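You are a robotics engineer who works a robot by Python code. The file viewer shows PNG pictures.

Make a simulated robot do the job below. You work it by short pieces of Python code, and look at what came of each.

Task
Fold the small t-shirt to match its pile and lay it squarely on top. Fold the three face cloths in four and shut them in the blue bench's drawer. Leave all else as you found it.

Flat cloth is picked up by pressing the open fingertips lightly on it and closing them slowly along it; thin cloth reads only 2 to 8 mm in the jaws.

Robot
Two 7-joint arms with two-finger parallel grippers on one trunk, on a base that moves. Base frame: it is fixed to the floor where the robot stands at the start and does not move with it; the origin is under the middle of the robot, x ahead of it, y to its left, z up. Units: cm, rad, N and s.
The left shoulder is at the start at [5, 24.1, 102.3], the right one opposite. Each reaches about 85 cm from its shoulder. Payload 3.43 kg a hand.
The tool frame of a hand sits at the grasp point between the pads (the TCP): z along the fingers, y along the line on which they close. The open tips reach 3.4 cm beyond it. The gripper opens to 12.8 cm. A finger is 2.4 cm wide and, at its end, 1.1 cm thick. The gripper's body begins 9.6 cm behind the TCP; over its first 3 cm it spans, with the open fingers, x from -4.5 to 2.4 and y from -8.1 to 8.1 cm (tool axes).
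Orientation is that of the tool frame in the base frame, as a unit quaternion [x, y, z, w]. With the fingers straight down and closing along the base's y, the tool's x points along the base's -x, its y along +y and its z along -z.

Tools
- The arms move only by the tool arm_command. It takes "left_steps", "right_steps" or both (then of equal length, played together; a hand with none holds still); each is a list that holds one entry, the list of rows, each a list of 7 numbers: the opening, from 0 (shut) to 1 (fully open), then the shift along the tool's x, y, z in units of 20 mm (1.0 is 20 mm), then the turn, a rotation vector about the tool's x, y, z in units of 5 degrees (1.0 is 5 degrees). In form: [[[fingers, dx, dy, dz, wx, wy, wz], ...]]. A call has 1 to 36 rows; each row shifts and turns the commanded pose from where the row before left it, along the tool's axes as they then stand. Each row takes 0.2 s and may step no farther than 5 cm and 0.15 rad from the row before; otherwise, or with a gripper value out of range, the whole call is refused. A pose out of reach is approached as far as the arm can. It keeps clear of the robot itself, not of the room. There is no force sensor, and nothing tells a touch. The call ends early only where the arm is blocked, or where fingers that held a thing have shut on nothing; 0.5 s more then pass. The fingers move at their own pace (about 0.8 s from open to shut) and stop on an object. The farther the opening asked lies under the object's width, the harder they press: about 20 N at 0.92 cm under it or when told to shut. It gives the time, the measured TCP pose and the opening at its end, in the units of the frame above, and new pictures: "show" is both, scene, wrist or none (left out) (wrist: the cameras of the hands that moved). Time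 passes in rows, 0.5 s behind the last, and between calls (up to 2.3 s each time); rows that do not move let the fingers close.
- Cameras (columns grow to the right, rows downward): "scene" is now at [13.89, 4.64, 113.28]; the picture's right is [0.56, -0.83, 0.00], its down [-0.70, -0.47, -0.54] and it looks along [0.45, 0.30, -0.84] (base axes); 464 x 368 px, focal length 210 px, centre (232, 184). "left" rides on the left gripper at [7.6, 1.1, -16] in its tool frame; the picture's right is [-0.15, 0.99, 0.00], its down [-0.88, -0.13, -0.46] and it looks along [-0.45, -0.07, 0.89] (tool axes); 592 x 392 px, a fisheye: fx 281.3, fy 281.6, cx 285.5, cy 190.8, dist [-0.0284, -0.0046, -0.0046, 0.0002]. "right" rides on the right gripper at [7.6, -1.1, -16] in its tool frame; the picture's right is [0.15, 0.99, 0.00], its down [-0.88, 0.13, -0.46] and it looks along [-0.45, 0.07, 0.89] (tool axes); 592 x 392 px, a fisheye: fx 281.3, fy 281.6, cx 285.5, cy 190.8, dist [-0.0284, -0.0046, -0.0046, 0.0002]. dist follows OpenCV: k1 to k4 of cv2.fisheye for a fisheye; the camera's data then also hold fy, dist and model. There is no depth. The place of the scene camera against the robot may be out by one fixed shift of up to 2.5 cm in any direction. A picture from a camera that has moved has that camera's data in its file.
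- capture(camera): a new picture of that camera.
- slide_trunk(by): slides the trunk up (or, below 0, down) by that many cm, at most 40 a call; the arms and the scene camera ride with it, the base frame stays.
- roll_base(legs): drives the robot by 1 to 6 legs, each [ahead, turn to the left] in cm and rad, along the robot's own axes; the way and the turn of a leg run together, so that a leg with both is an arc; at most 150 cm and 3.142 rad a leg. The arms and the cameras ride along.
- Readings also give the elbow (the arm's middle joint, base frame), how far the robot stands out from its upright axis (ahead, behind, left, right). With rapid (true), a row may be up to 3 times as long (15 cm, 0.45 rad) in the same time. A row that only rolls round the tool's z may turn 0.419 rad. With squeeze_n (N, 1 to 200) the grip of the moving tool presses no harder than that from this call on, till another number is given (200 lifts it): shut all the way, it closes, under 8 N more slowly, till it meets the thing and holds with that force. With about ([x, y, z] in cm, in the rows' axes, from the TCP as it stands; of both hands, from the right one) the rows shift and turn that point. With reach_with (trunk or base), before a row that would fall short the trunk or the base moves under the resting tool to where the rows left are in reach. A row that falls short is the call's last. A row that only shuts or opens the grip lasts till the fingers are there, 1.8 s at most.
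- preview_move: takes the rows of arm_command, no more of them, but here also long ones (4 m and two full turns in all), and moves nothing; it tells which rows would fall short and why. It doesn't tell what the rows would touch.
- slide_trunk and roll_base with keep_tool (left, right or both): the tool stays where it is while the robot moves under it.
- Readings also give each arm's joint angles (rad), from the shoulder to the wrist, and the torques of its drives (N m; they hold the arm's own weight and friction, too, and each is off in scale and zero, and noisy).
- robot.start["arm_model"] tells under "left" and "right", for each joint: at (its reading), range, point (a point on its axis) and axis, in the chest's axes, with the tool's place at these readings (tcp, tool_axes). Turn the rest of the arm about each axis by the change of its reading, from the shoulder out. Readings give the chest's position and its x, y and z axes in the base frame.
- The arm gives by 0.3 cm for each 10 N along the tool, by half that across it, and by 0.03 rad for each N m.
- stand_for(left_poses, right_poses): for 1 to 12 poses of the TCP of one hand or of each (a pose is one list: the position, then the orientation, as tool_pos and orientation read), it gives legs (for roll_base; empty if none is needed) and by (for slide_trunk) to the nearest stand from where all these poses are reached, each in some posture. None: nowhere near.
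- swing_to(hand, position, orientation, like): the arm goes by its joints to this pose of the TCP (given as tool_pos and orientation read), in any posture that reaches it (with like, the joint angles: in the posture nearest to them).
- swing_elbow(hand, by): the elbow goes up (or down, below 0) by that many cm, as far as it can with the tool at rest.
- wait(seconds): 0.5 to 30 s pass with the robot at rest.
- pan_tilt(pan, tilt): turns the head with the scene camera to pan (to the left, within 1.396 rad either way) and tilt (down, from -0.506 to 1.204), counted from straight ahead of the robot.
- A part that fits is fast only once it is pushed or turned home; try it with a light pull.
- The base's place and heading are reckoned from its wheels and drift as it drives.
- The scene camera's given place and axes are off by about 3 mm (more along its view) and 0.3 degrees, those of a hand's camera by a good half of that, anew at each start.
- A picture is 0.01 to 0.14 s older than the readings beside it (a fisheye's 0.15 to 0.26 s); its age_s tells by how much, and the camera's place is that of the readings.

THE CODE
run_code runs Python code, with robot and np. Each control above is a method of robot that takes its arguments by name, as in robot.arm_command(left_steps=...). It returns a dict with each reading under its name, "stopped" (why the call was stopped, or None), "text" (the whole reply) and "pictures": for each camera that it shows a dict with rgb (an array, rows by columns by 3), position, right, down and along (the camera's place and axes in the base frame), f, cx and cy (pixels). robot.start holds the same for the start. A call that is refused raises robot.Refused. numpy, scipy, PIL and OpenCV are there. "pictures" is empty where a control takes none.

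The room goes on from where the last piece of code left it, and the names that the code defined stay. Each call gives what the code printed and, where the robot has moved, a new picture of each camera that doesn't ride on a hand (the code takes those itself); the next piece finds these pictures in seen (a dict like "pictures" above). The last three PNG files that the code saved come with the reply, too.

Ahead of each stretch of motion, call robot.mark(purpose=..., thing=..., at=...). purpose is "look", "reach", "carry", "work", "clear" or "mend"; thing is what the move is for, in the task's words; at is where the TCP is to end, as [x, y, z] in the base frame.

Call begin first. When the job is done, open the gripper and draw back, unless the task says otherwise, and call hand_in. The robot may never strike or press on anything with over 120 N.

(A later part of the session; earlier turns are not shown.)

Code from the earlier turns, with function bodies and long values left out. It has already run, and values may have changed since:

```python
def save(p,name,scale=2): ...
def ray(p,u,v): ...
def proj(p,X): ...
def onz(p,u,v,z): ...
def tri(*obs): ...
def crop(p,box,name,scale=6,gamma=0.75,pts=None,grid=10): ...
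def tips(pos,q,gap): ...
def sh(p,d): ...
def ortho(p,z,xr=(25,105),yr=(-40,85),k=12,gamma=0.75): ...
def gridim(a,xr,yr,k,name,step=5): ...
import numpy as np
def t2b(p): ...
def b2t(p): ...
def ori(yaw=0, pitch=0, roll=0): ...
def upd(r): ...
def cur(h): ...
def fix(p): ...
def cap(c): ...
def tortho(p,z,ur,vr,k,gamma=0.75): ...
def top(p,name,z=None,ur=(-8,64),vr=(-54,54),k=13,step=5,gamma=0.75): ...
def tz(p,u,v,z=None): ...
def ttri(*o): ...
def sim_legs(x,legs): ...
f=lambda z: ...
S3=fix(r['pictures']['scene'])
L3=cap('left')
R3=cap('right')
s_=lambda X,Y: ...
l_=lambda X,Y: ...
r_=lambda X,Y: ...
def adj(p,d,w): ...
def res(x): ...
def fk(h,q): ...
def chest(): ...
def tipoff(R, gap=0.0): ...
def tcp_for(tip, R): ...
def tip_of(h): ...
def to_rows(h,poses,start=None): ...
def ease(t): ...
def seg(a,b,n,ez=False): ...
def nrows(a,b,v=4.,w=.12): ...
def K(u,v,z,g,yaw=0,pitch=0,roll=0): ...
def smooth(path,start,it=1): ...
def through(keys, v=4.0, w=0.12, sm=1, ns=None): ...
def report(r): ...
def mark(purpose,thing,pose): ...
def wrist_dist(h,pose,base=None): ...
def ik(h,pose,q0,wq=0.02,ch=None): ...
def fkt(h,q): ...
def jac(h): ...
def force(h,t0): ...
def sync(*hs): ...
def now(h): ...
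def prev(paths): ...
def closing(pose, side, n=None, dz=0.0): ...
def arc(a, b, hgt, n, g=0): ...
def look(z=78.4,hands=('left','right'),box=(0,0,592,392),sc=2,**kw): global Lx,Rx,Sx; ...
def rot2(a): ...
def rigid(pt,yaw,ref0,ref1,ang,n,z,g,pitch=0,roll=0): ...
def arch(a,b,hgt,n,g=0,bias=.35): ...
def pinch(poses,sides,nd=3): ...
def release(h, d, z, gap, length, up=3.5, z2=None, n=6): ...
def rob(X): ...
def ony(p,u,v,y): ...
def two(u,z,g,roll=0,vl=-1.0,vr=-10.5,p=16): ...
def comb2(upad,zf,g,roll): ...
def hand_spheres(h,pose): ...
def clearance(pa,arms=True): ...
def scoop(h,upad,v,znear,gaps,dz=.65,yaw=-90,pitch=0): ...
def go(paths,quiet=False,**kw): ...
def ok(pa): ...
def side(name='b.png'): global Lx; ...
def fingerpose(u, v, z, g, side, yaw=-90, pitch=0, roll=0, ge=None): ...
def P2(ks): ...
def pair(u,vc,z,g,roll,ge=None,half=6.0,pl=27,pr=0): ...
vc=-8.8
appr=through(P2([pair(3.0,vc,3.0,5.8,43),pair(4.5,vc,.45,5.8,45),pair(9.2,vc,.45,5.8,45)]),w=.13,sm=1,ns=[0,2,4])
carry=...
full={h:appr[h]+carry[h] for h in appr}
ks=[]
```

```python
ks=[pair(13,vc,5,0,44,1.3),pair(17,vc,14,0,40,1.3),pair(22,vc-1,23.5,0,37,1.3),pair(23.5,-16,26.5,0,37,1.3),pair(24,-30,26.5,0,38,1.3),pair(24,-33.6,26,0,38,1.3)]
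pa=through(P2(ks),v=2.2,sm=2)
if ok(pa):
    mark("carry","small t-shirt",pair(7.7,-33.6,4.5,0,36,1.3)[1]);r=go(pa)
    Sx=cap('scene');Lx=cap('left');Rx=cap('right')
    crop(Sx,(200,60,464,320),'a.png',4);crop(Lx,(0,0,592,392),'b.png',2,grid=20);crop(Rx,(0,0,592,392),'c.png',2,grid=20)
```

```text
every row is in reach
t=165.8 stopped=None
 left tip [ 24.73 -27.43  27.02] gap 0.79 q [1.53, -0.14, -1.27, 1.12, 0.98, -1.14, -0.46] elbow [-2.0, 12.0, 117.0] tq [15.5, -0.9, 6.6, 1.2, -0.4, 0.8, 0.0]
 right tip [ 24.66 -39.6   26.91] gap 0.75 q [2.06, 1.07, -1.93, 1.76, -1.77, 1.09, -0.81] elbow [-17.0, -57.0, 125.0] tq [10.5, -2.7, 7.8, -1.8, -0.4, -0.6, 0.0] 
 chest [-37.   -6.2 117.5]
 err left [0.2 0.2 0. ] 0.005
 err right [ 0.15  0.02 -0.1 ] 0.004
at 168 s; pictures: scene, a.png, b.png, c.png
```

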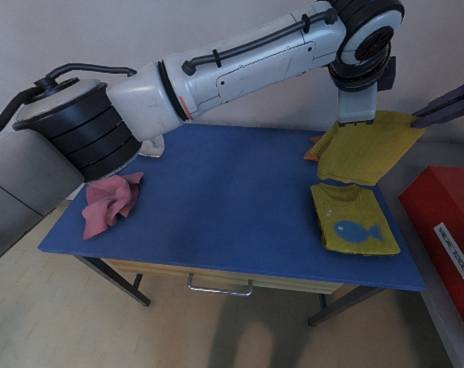

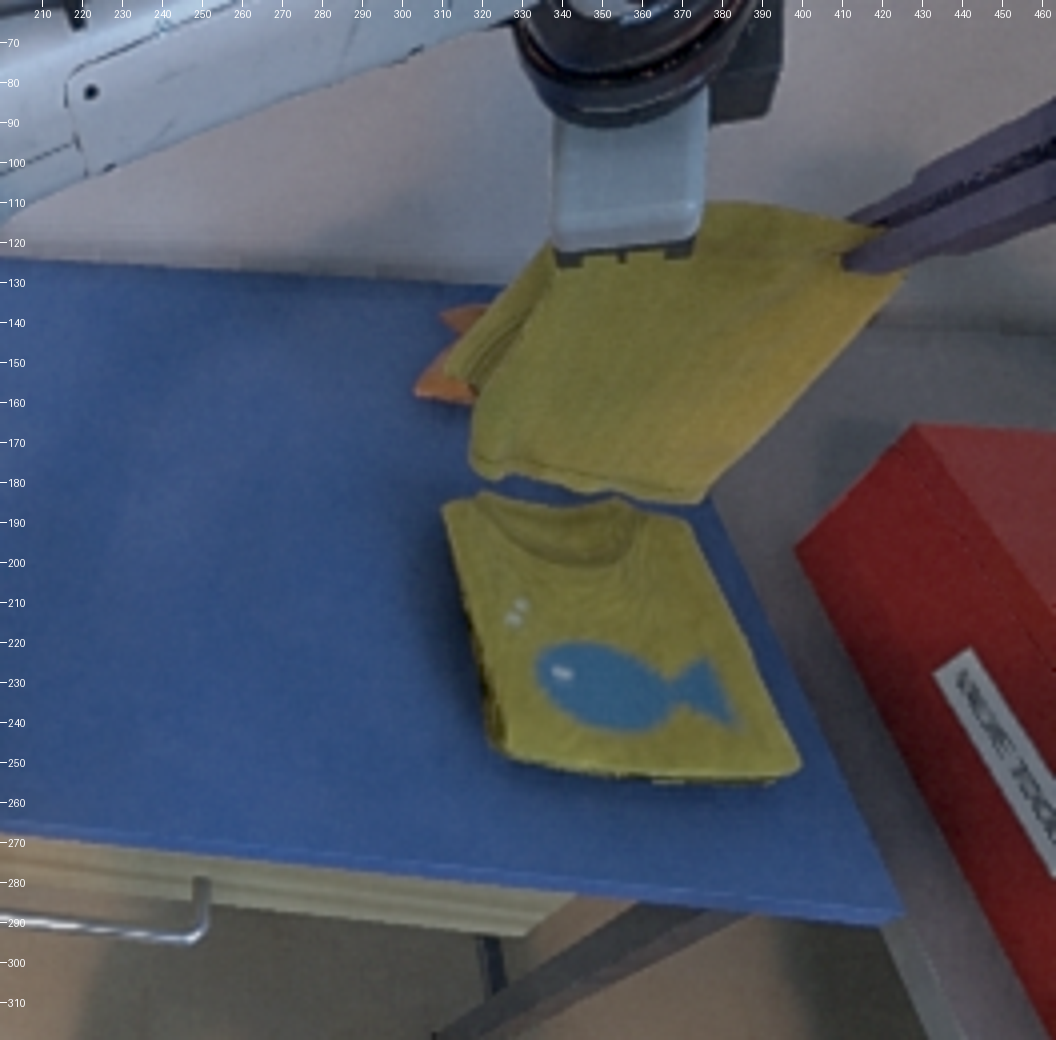

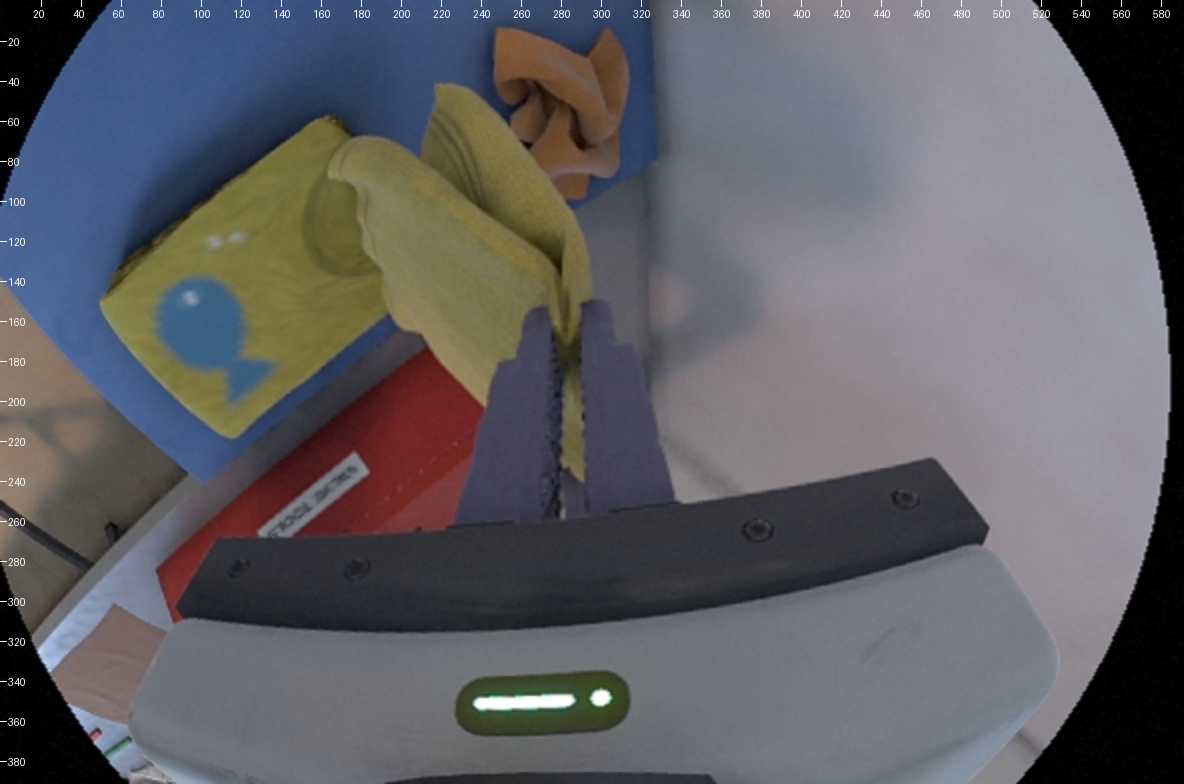

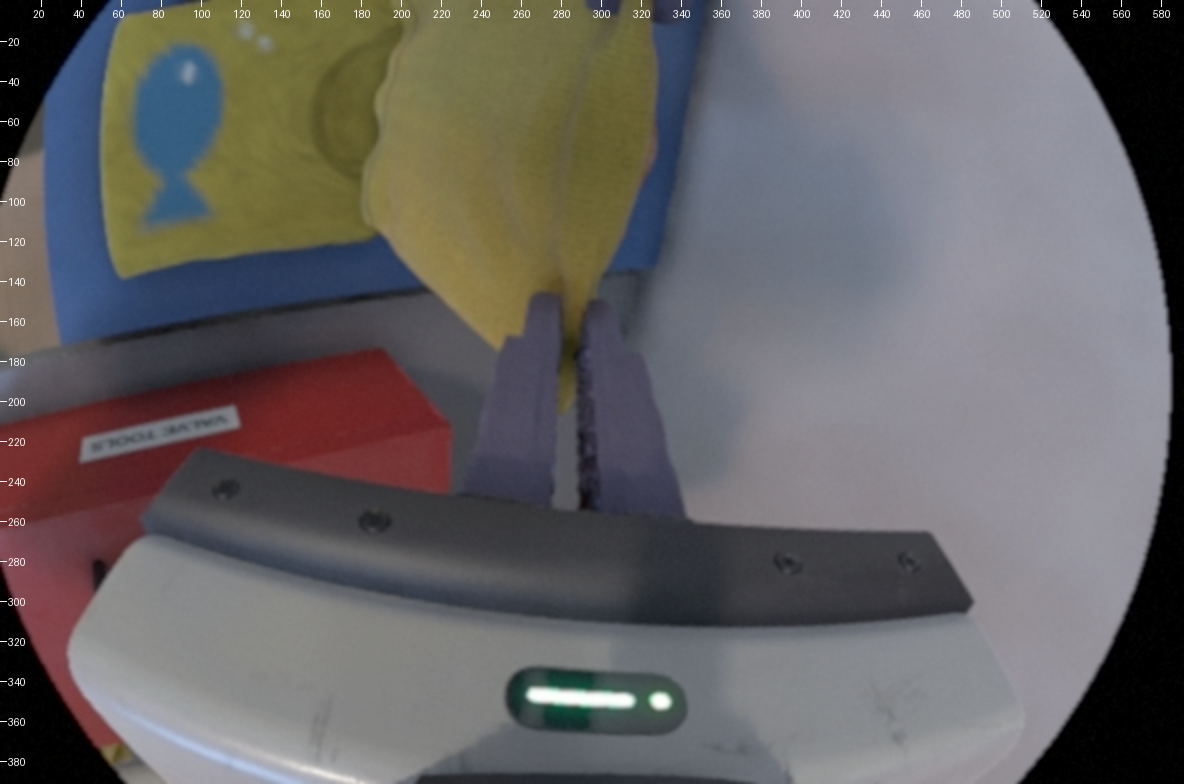

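```python
print('hemL',ttri((Sx,319,177),(Lx,165,87)));print('hemR',ttri((Sx,373.5,185),(Rx,184,111),(Lx,201,164)))
print('shoulderL',ttri((Sx,311,153),(Lx,217,42)))
print('pile corners',tz(Lx,49.5,152,81.8),tz(Lx,116,219,81.8),tz(Rx,60,139,81.8),tz(Lx,162,58,81.6),'eye',ttri((Lx,96,149),(Rx,93,36)))
```

```text
hemL (array([ 22.34, -24.39,  88.61]), [0.71, 0.71])
hemR (array([ 22.73, -39.31,  86.65]), [0.62, 0.28, 0.43])
shoulderL (array([ 28.69, -22.05,  91.14]), [0.27, 0.27])
pile corners [  5.85 -25.54  81.8 ] [  6.27 -42.28  81.8 ] [  6.4  -42.28  81.8 ] [ 24.93 -24.46  81.6 ] eye (array([ 11.23, -29.71,  82.3 ]), [0.11, 0.11])
at 168 s; pictures: none, as the robot has not moved
```

```python
vc=-33.6
ks=[pair(27.6,vc,23,0,42,1.3),pair(28.0,vc,20.3,0,43,1.3),pair(25.5,vc,18.9,0,42,1.3),pair(21,vc,16.7,0,40,1.3),pair(17,vc,13.4,0,38,1.3)]
pa=through(P2(ks),v=1.4,sm=1)
if ok(pa):
    mark("carry","small t-shirt",pair(7.7,vc,4.5,0,36,1.3)[1]);r=go(pa)
    Sx=cap('scene');Lx=cap('left');Rx=cap('right')
    crop(Sx,(200,60,464,320),'a.png',4);crop(Lx,(0,0,592,392),'b.png',2,grid=20);crop(Rx,(0,0,592,392),'c.png',2,grid=20)
```

```text
every row is in reach
t=175.1 stopped=None
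 left tip [ 17.73 -27.47  14.48] gap 0.79 q [1.29, -0.06, -1.44, 1.44, 0.69, -1.12, -0.16] elbow [-2.0, 14.0, 109.0] tq [13.6, -3.4, 7.2, 1.0, -0.4, 0.6, 0.0]
 right tip [ 17.6  -39.6   14.42] gap 0.75 q [1.87, 1.26, -2.04, 2.08, -2.16, 0.95, -0.53] elbow [-21.0, -59.0, 120.0] tq [8.8, -2.0, 7.2, -1.2, -0.4, -0.3, -0.1] 
 chest [-37.   -6.2 117.4]
 err left [0.2  0.15 0.06] 0.002
 err right [0.09 0.02 0.  ] 0.003
at 176 s; pictures: scene, a.png, b.png, c.png
```

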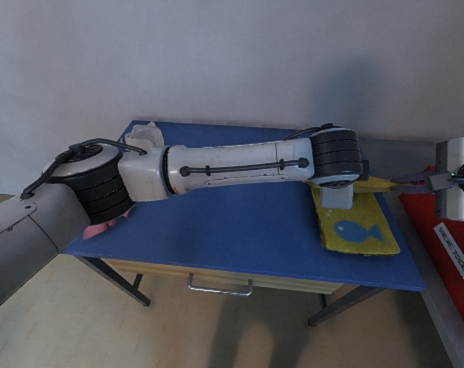

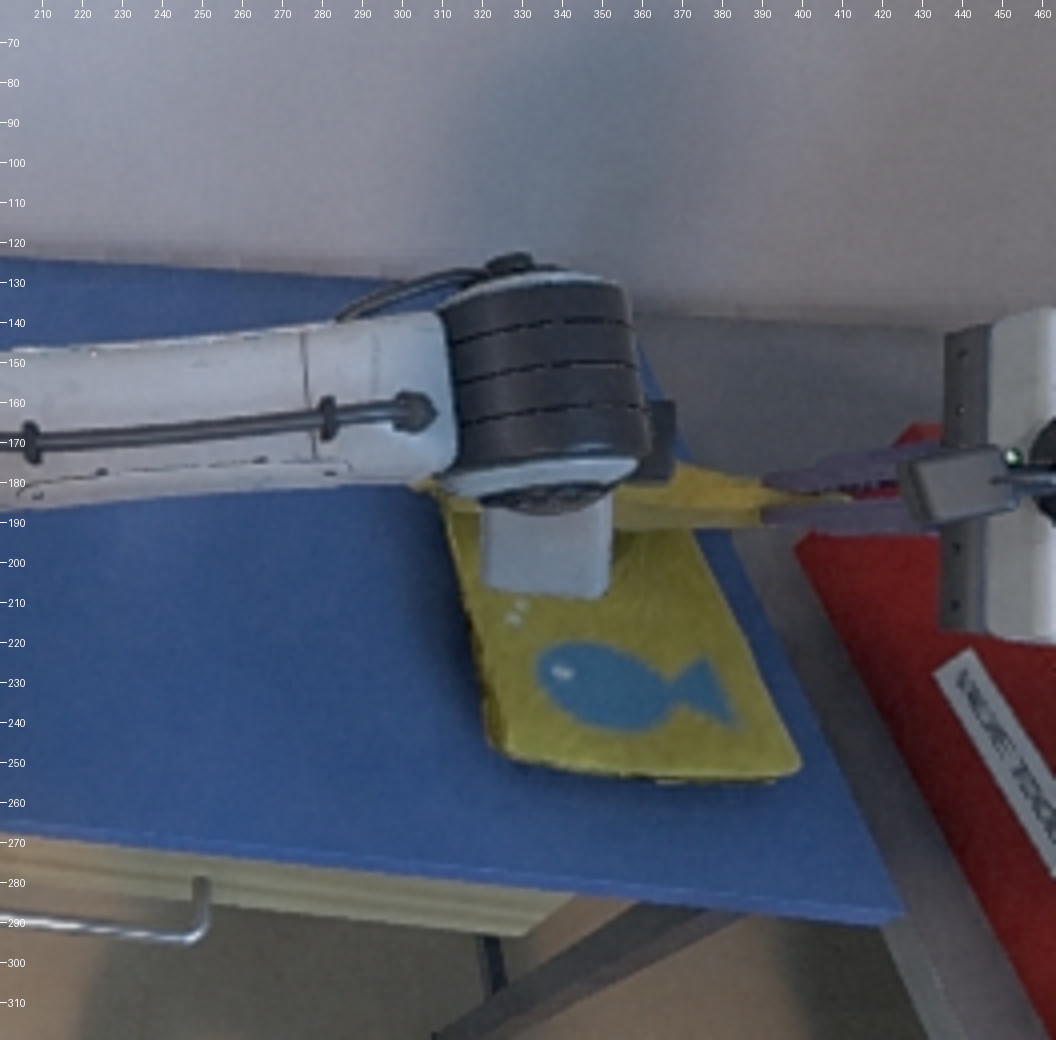

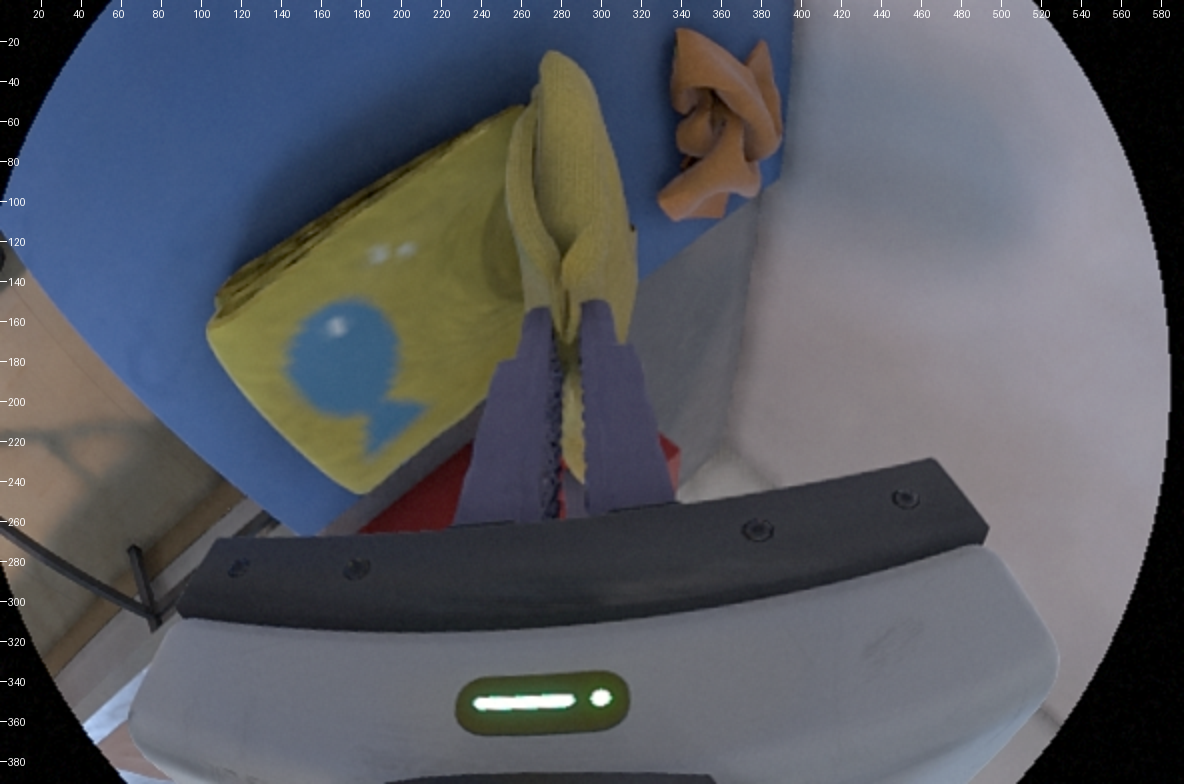

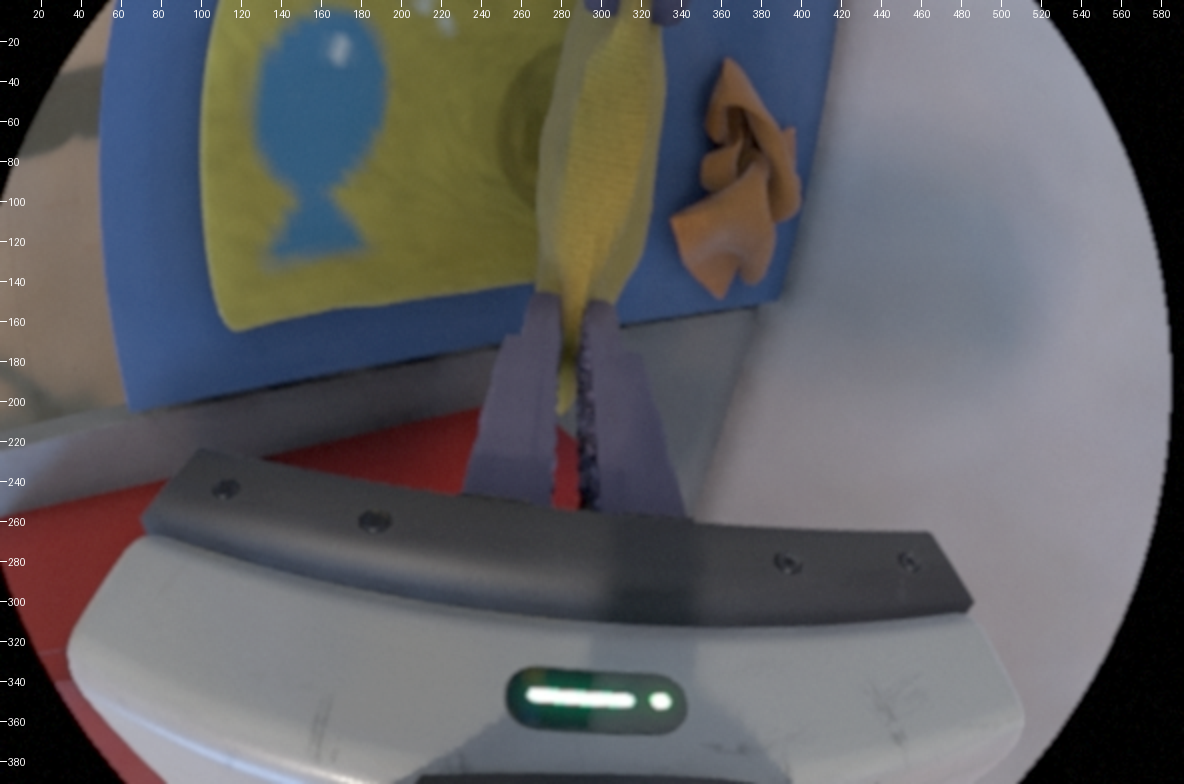

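```python
print('shoulderL',ttri((Sx,302.5,181),(Lx,273,27)))
def pair2(u,z,g,roll,sk,dirv,ge=1.3,vc=-33.6):
    du,dz=np.array(dirv)*sk/2
    return fingerpose(u-du,vc+6,z-dz,g,-1,pitch=27,roll=roll,ge=ge),fingerpose(u+du,vc-6,z+dz,g,-1,pitch=0,roll=roll,ge=ge)
ks=[pair2(16.3,13.3,0,38,.8,(-.65,.75),vc=-33.8),pair2(13,10.4,0,37,.8,(-.85,.5),vc=-33.8),pair2(9.8,7.2,0,36,.8,(-.97,.2),vc=-33.7),pair2(8.2,5.2,0,36,.8,(-1,0),vc=-33.7)]
pa=through(P2(ks),v=1.3,sm=1,ns=[2,0,0,0])
if ok(pa):
    r=go(pa)
    Sx=cap('scene');Lx=cap('left');Rx=cap('right')
    top(Sx,'a.png',z=83,ur=(-2,36),vr=(-50,-16),k=24,step=2);crop(Lx,(0,0,592,392),'b.png',2,grid=20);crop(Rx,(0,0,592,392),'c.png',2,grid=20)
```

```text
shoulderL (array([ 25.61, -21.3 ,  82.98]), [0.2, 0.2])
every row is in reach
t=178.6 stopped=None
 left tip [  9.31 -27.61   6.31] gap 0.79 q [1.13, -0.04, -1.59, 1.62, 0.48, -1.17, 0.07] elbow [-4.0, 15.0, 104.0] tq [11.4, -3.4, 7.0, 2.2, -0.5, 0.5, 0.0]
 right tip [  8.43 -39.69   6.13] gap 0.75 q [1.66, 1.44, -2.13, 2.3, -2.53, 0.91, -0.33] elbow [-26.0, -61.0, 117.0] tq [5.0, 0.2, 5.0, 0.6, -0.3, -0.2, -0.0] 
 chest [-37.   -6.2 117.3]
 err left [0.16 0.11 0.14] 0.008
 err right [ 0.09  0.01 -0.05] 0.005
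at 179 s; pictures: scene, a.png, b.png, c.png
```

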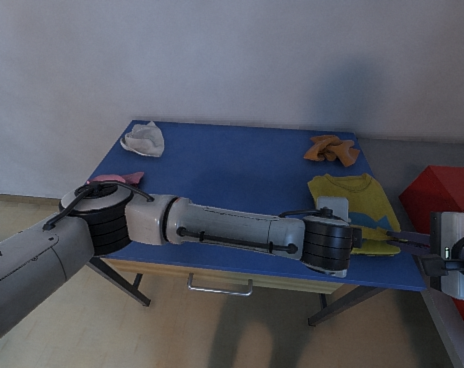

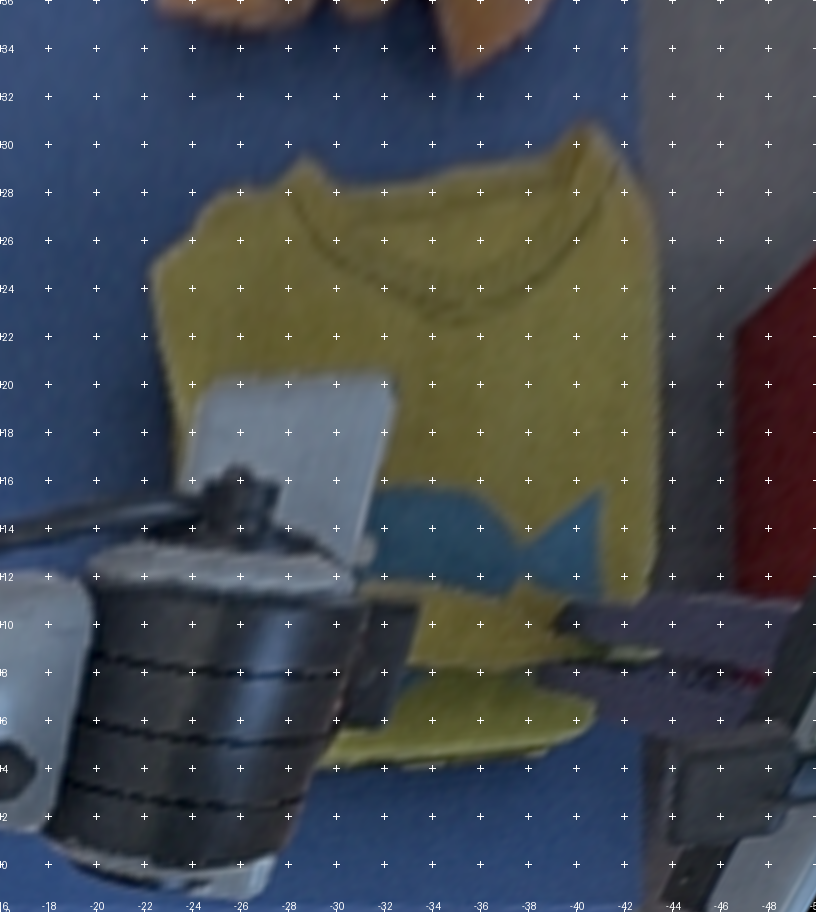

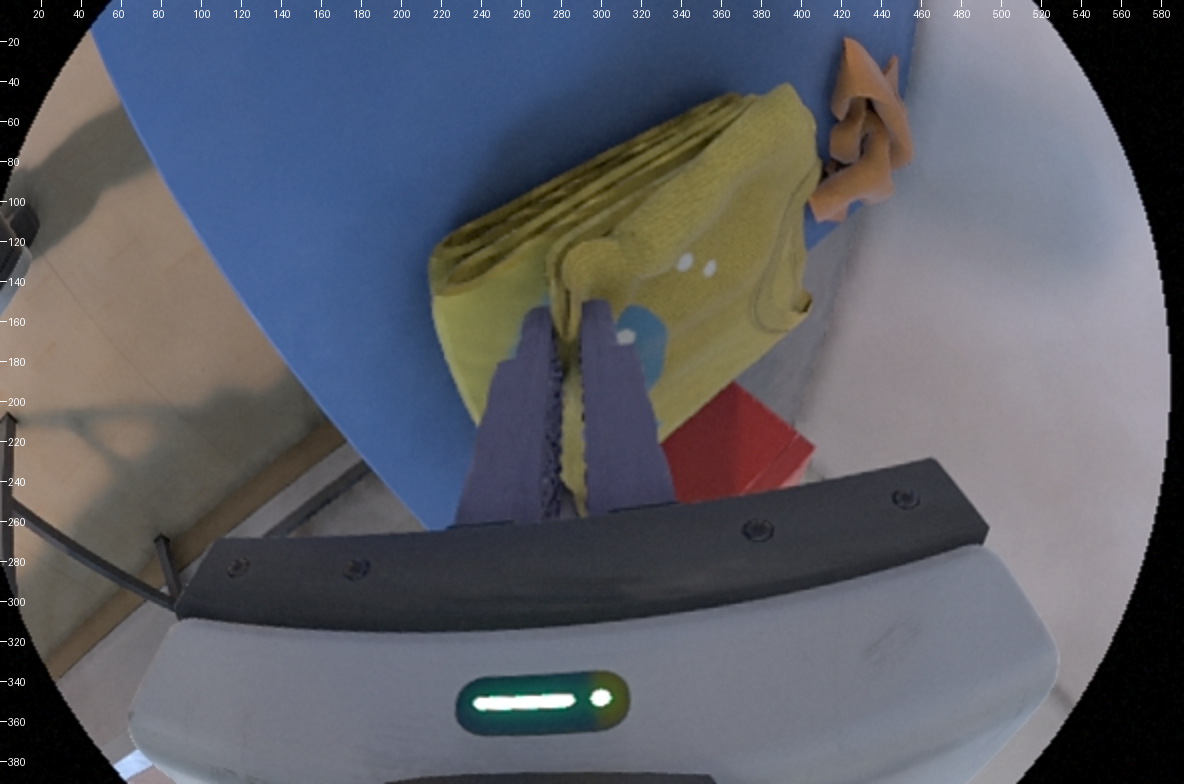

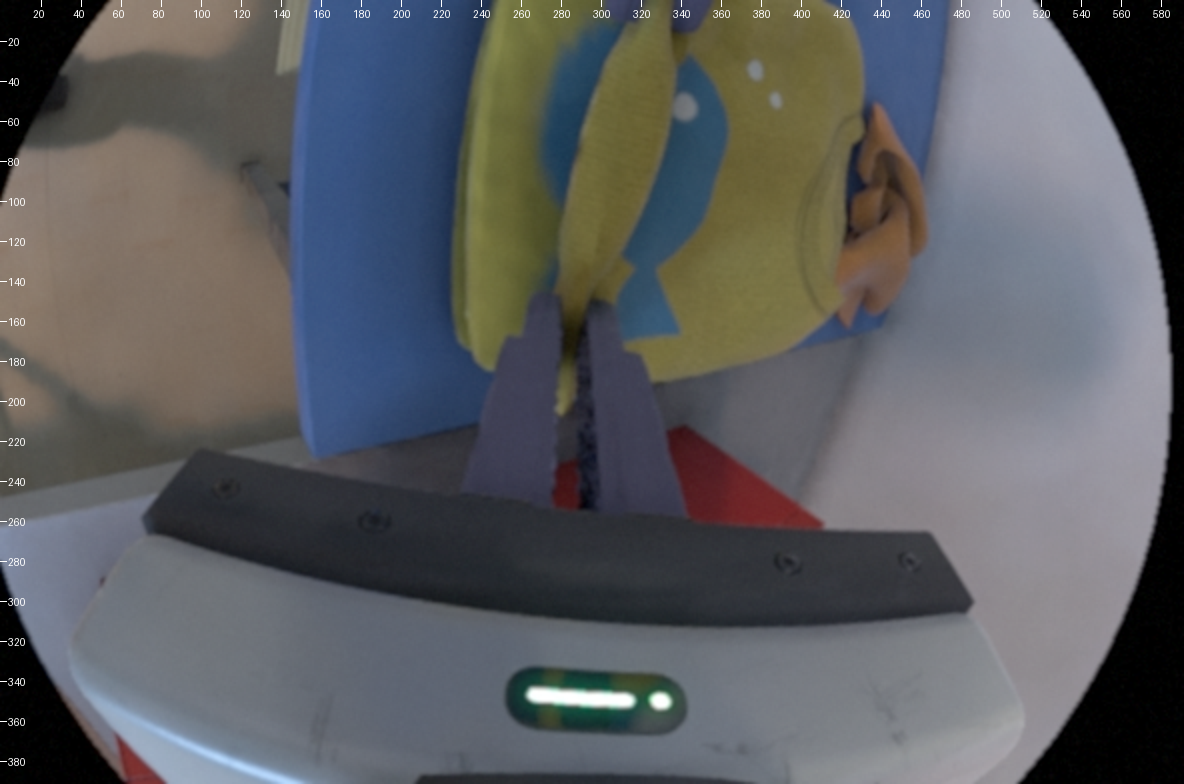

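```python
print('eye',ttri((Lx,312,168),(Rx,342,52.5)),'bub1',ttri((Lx,342,131),(Rx,377,35)),'bub2',ttri((Lx,354,134),(Rx,387,50)))
print('shoulderL',ttri((Sx,307,183.5),(Lx,392,42)),'collarR',ttri((Sx,367,173.5),(Lx,405,156)))
crop(Sx,(290,150,420,280),'a.png',8);crop(Lx,(200,20,430,240),'b.png',5)
```

```text
eye (array([ 12.18, -30.93,  83.98]), [0.04, 0.04]) bub1 (array([ 15.64, -28.58,  84.31]), [0.03, 0.03]) bub2 (array([ 16.97, -29.59,  84.64]), [0.02, 0.02])
shoulderL (array([ 23.44, -22.22,  83.81]), [0.37, 0.37]) collarR (array([ 26.71, -38.46,  86.23]), [0.31, 0.31])
at 179 s; pictures: a.png, b.png
```

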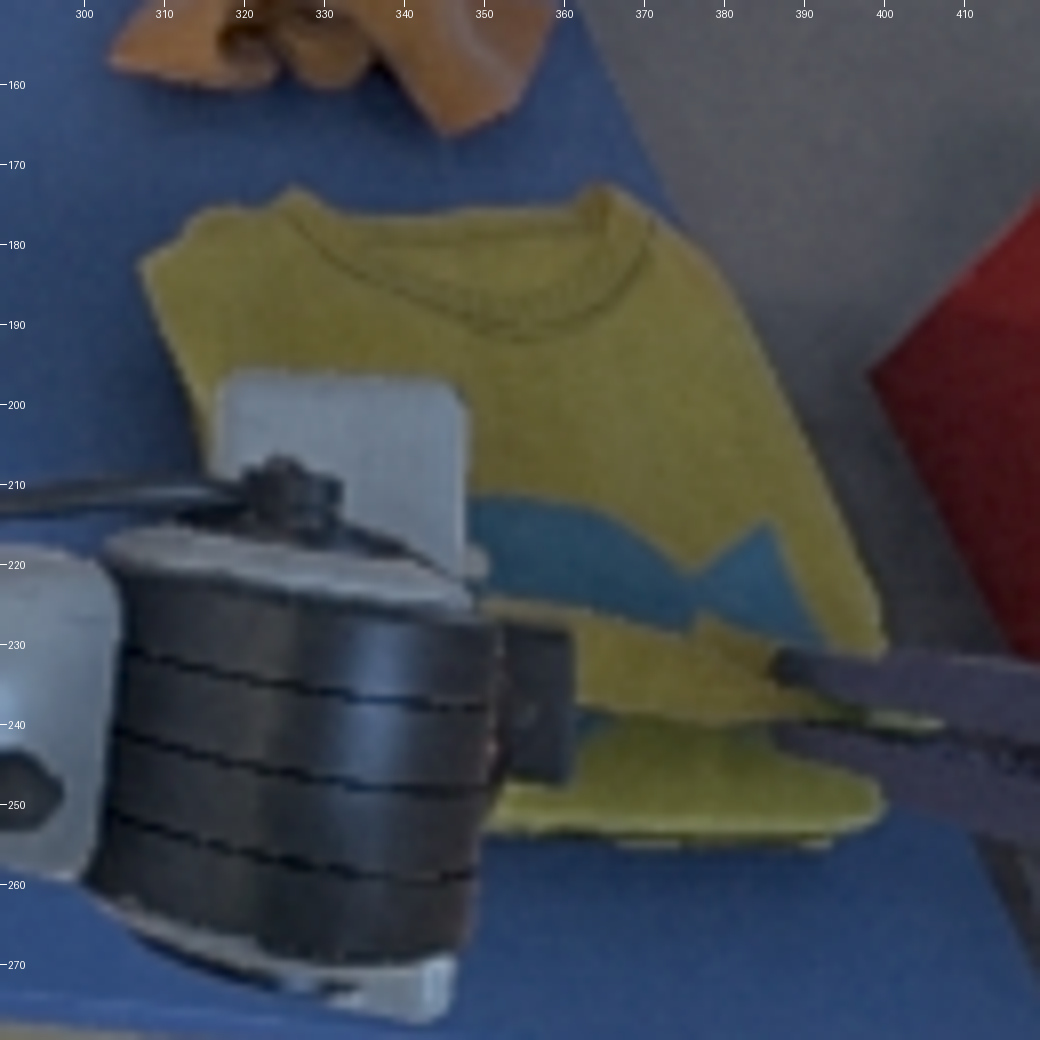

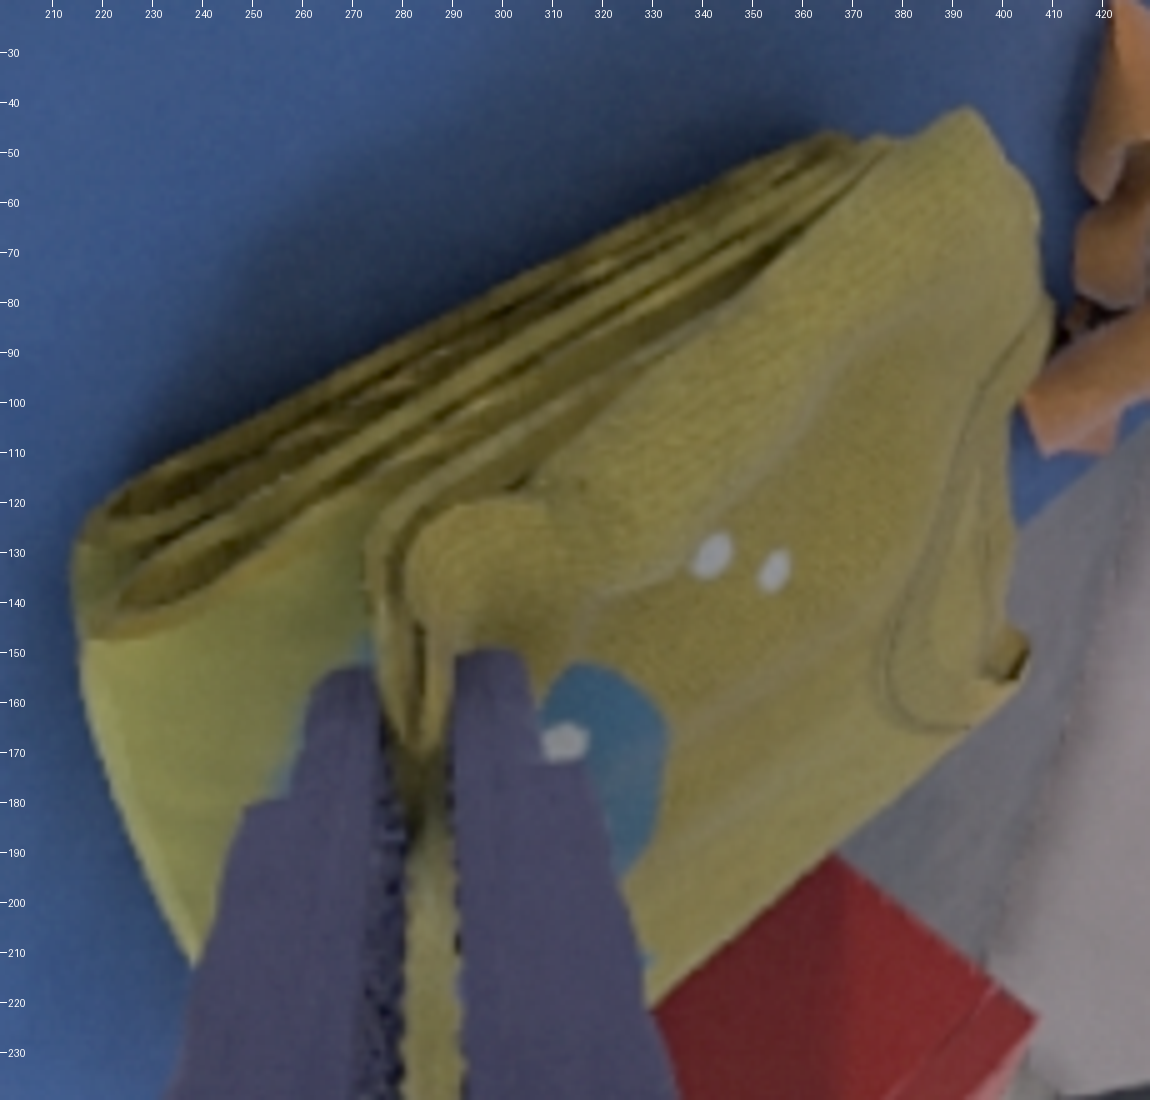

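```python
v_=-33.6
ks=[pair2(8.0,4.8,0,36,.8,(-1,0),vc=v_),pair2(8.0,4.7,1.6,36,.8,(-1,0),ge=1.6,vc=v_),pair2(7.8,4.7,2.4,35,.8,(-1,0),ge=2.4,vc=v_),pair2(7.3,4.7,2.4,33,.8,(-1,0),ge=2.4,vc=v_)]
for i in range(1,8):
    t=i/7;ks.append(pair2(7.3-6.2*t,4.7+.7*t,2.4,33-15*t,.8*(1-t),(-1,0),ge=2.4,vc=v_))
ks+=[pair2(.3,6.6,2.4,15,0,(-1,0),ge=2.4,vc=v_),pair2(.2,8.8,2.4,12,0,(-1,0),ge=2.4,vc=v_)]
pa=P2(ks)
if ok(pa):
    mark("clear","small t-shirt",ks[-1][1]);r=go(pa)
    Sx=cap('scene');Lx=cap('left');Rx=cap('right')
    top(Sx,'a.png',z=84,ur=(-2,36),vr=(-50,-16),k=24,step=2);crop(Lx,(0,0,592,392),'b.png',2,grid=20);crop(Rx,(0,0,592,392),'c.png',2,grid=20)
```

```text
every row is in reach
t=182.1 stopped=None
 left tip [  1.48 -27.57   9.43] gap 2.38 q [1.15, -0.06, -1.38, 1.66, 0.94, -1.33, 0.0] elbow [-4.0, 14.0, 105.0] tq [11.9, -4.0, 6.6, 1.5, -0.3, 0.5, 0.1]
 right tip [  1.47 -39.63   9.21] gap 2.35 q [1.81, 1.41, -1.98, 2.26, -1.81, 1.29, -0.68] elbow [-25.0, -61.0, 118.0] tq [6.7, -2.1, 6.5, -0.3, -0.1, -0.1, -0.1] 
 chest [-37.   -6.2 117.3]
 err left [0.1  0.06 0.17] 0.007
 err right [ 0.12 -0.01 -0.04] 0.005
at 182 s; pictures: scene, a.png, b.png, c.png
```

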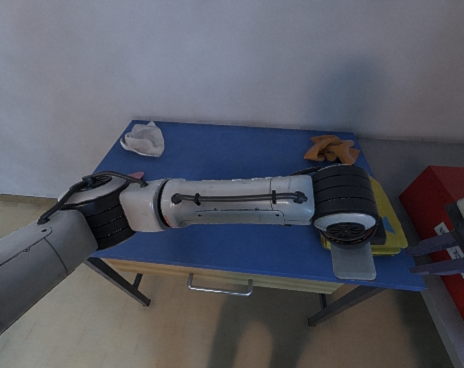

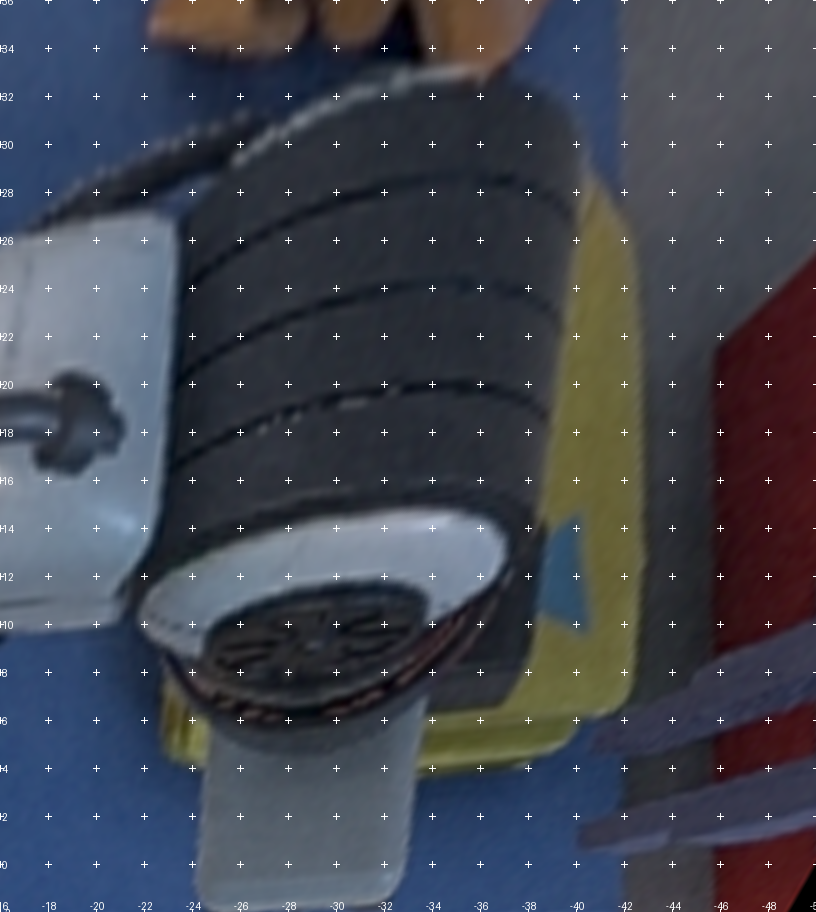

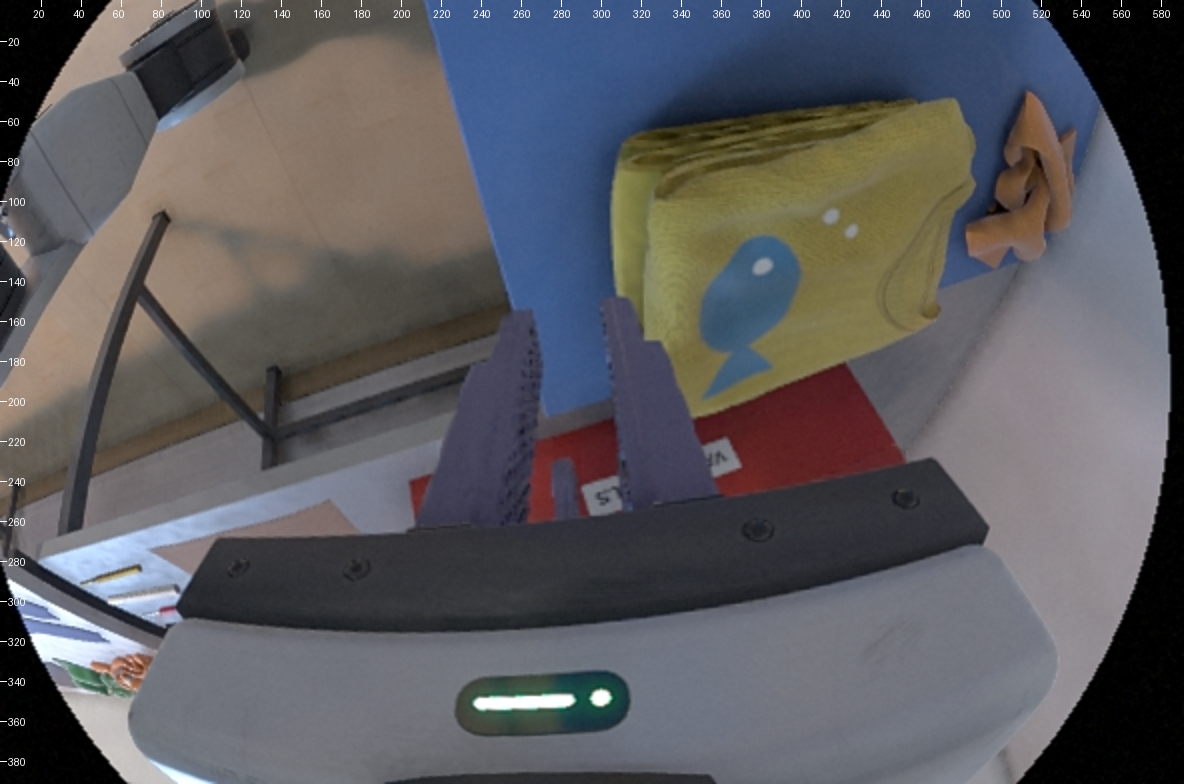

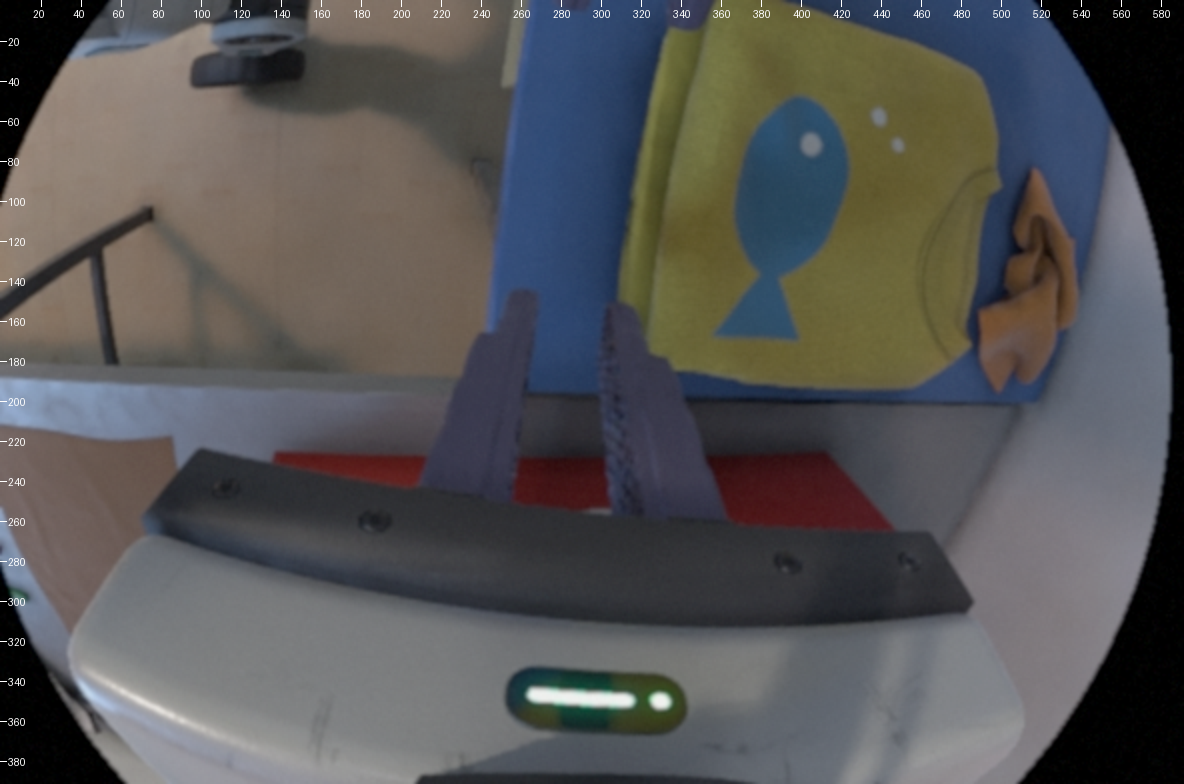

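```python
SH_L,SH_R=Lx,Rx
crop(L3,(170,35,330,230),'a.png',6,gamma=.9)
crop(R3,(430,105,520,240),'b.png',8,gamma=.7)
crop(S3,(45,185,140,295),'c.png',10,gamma=.7)
```

```text
at 182 s; pictures: a.png, b.png, c.png
```

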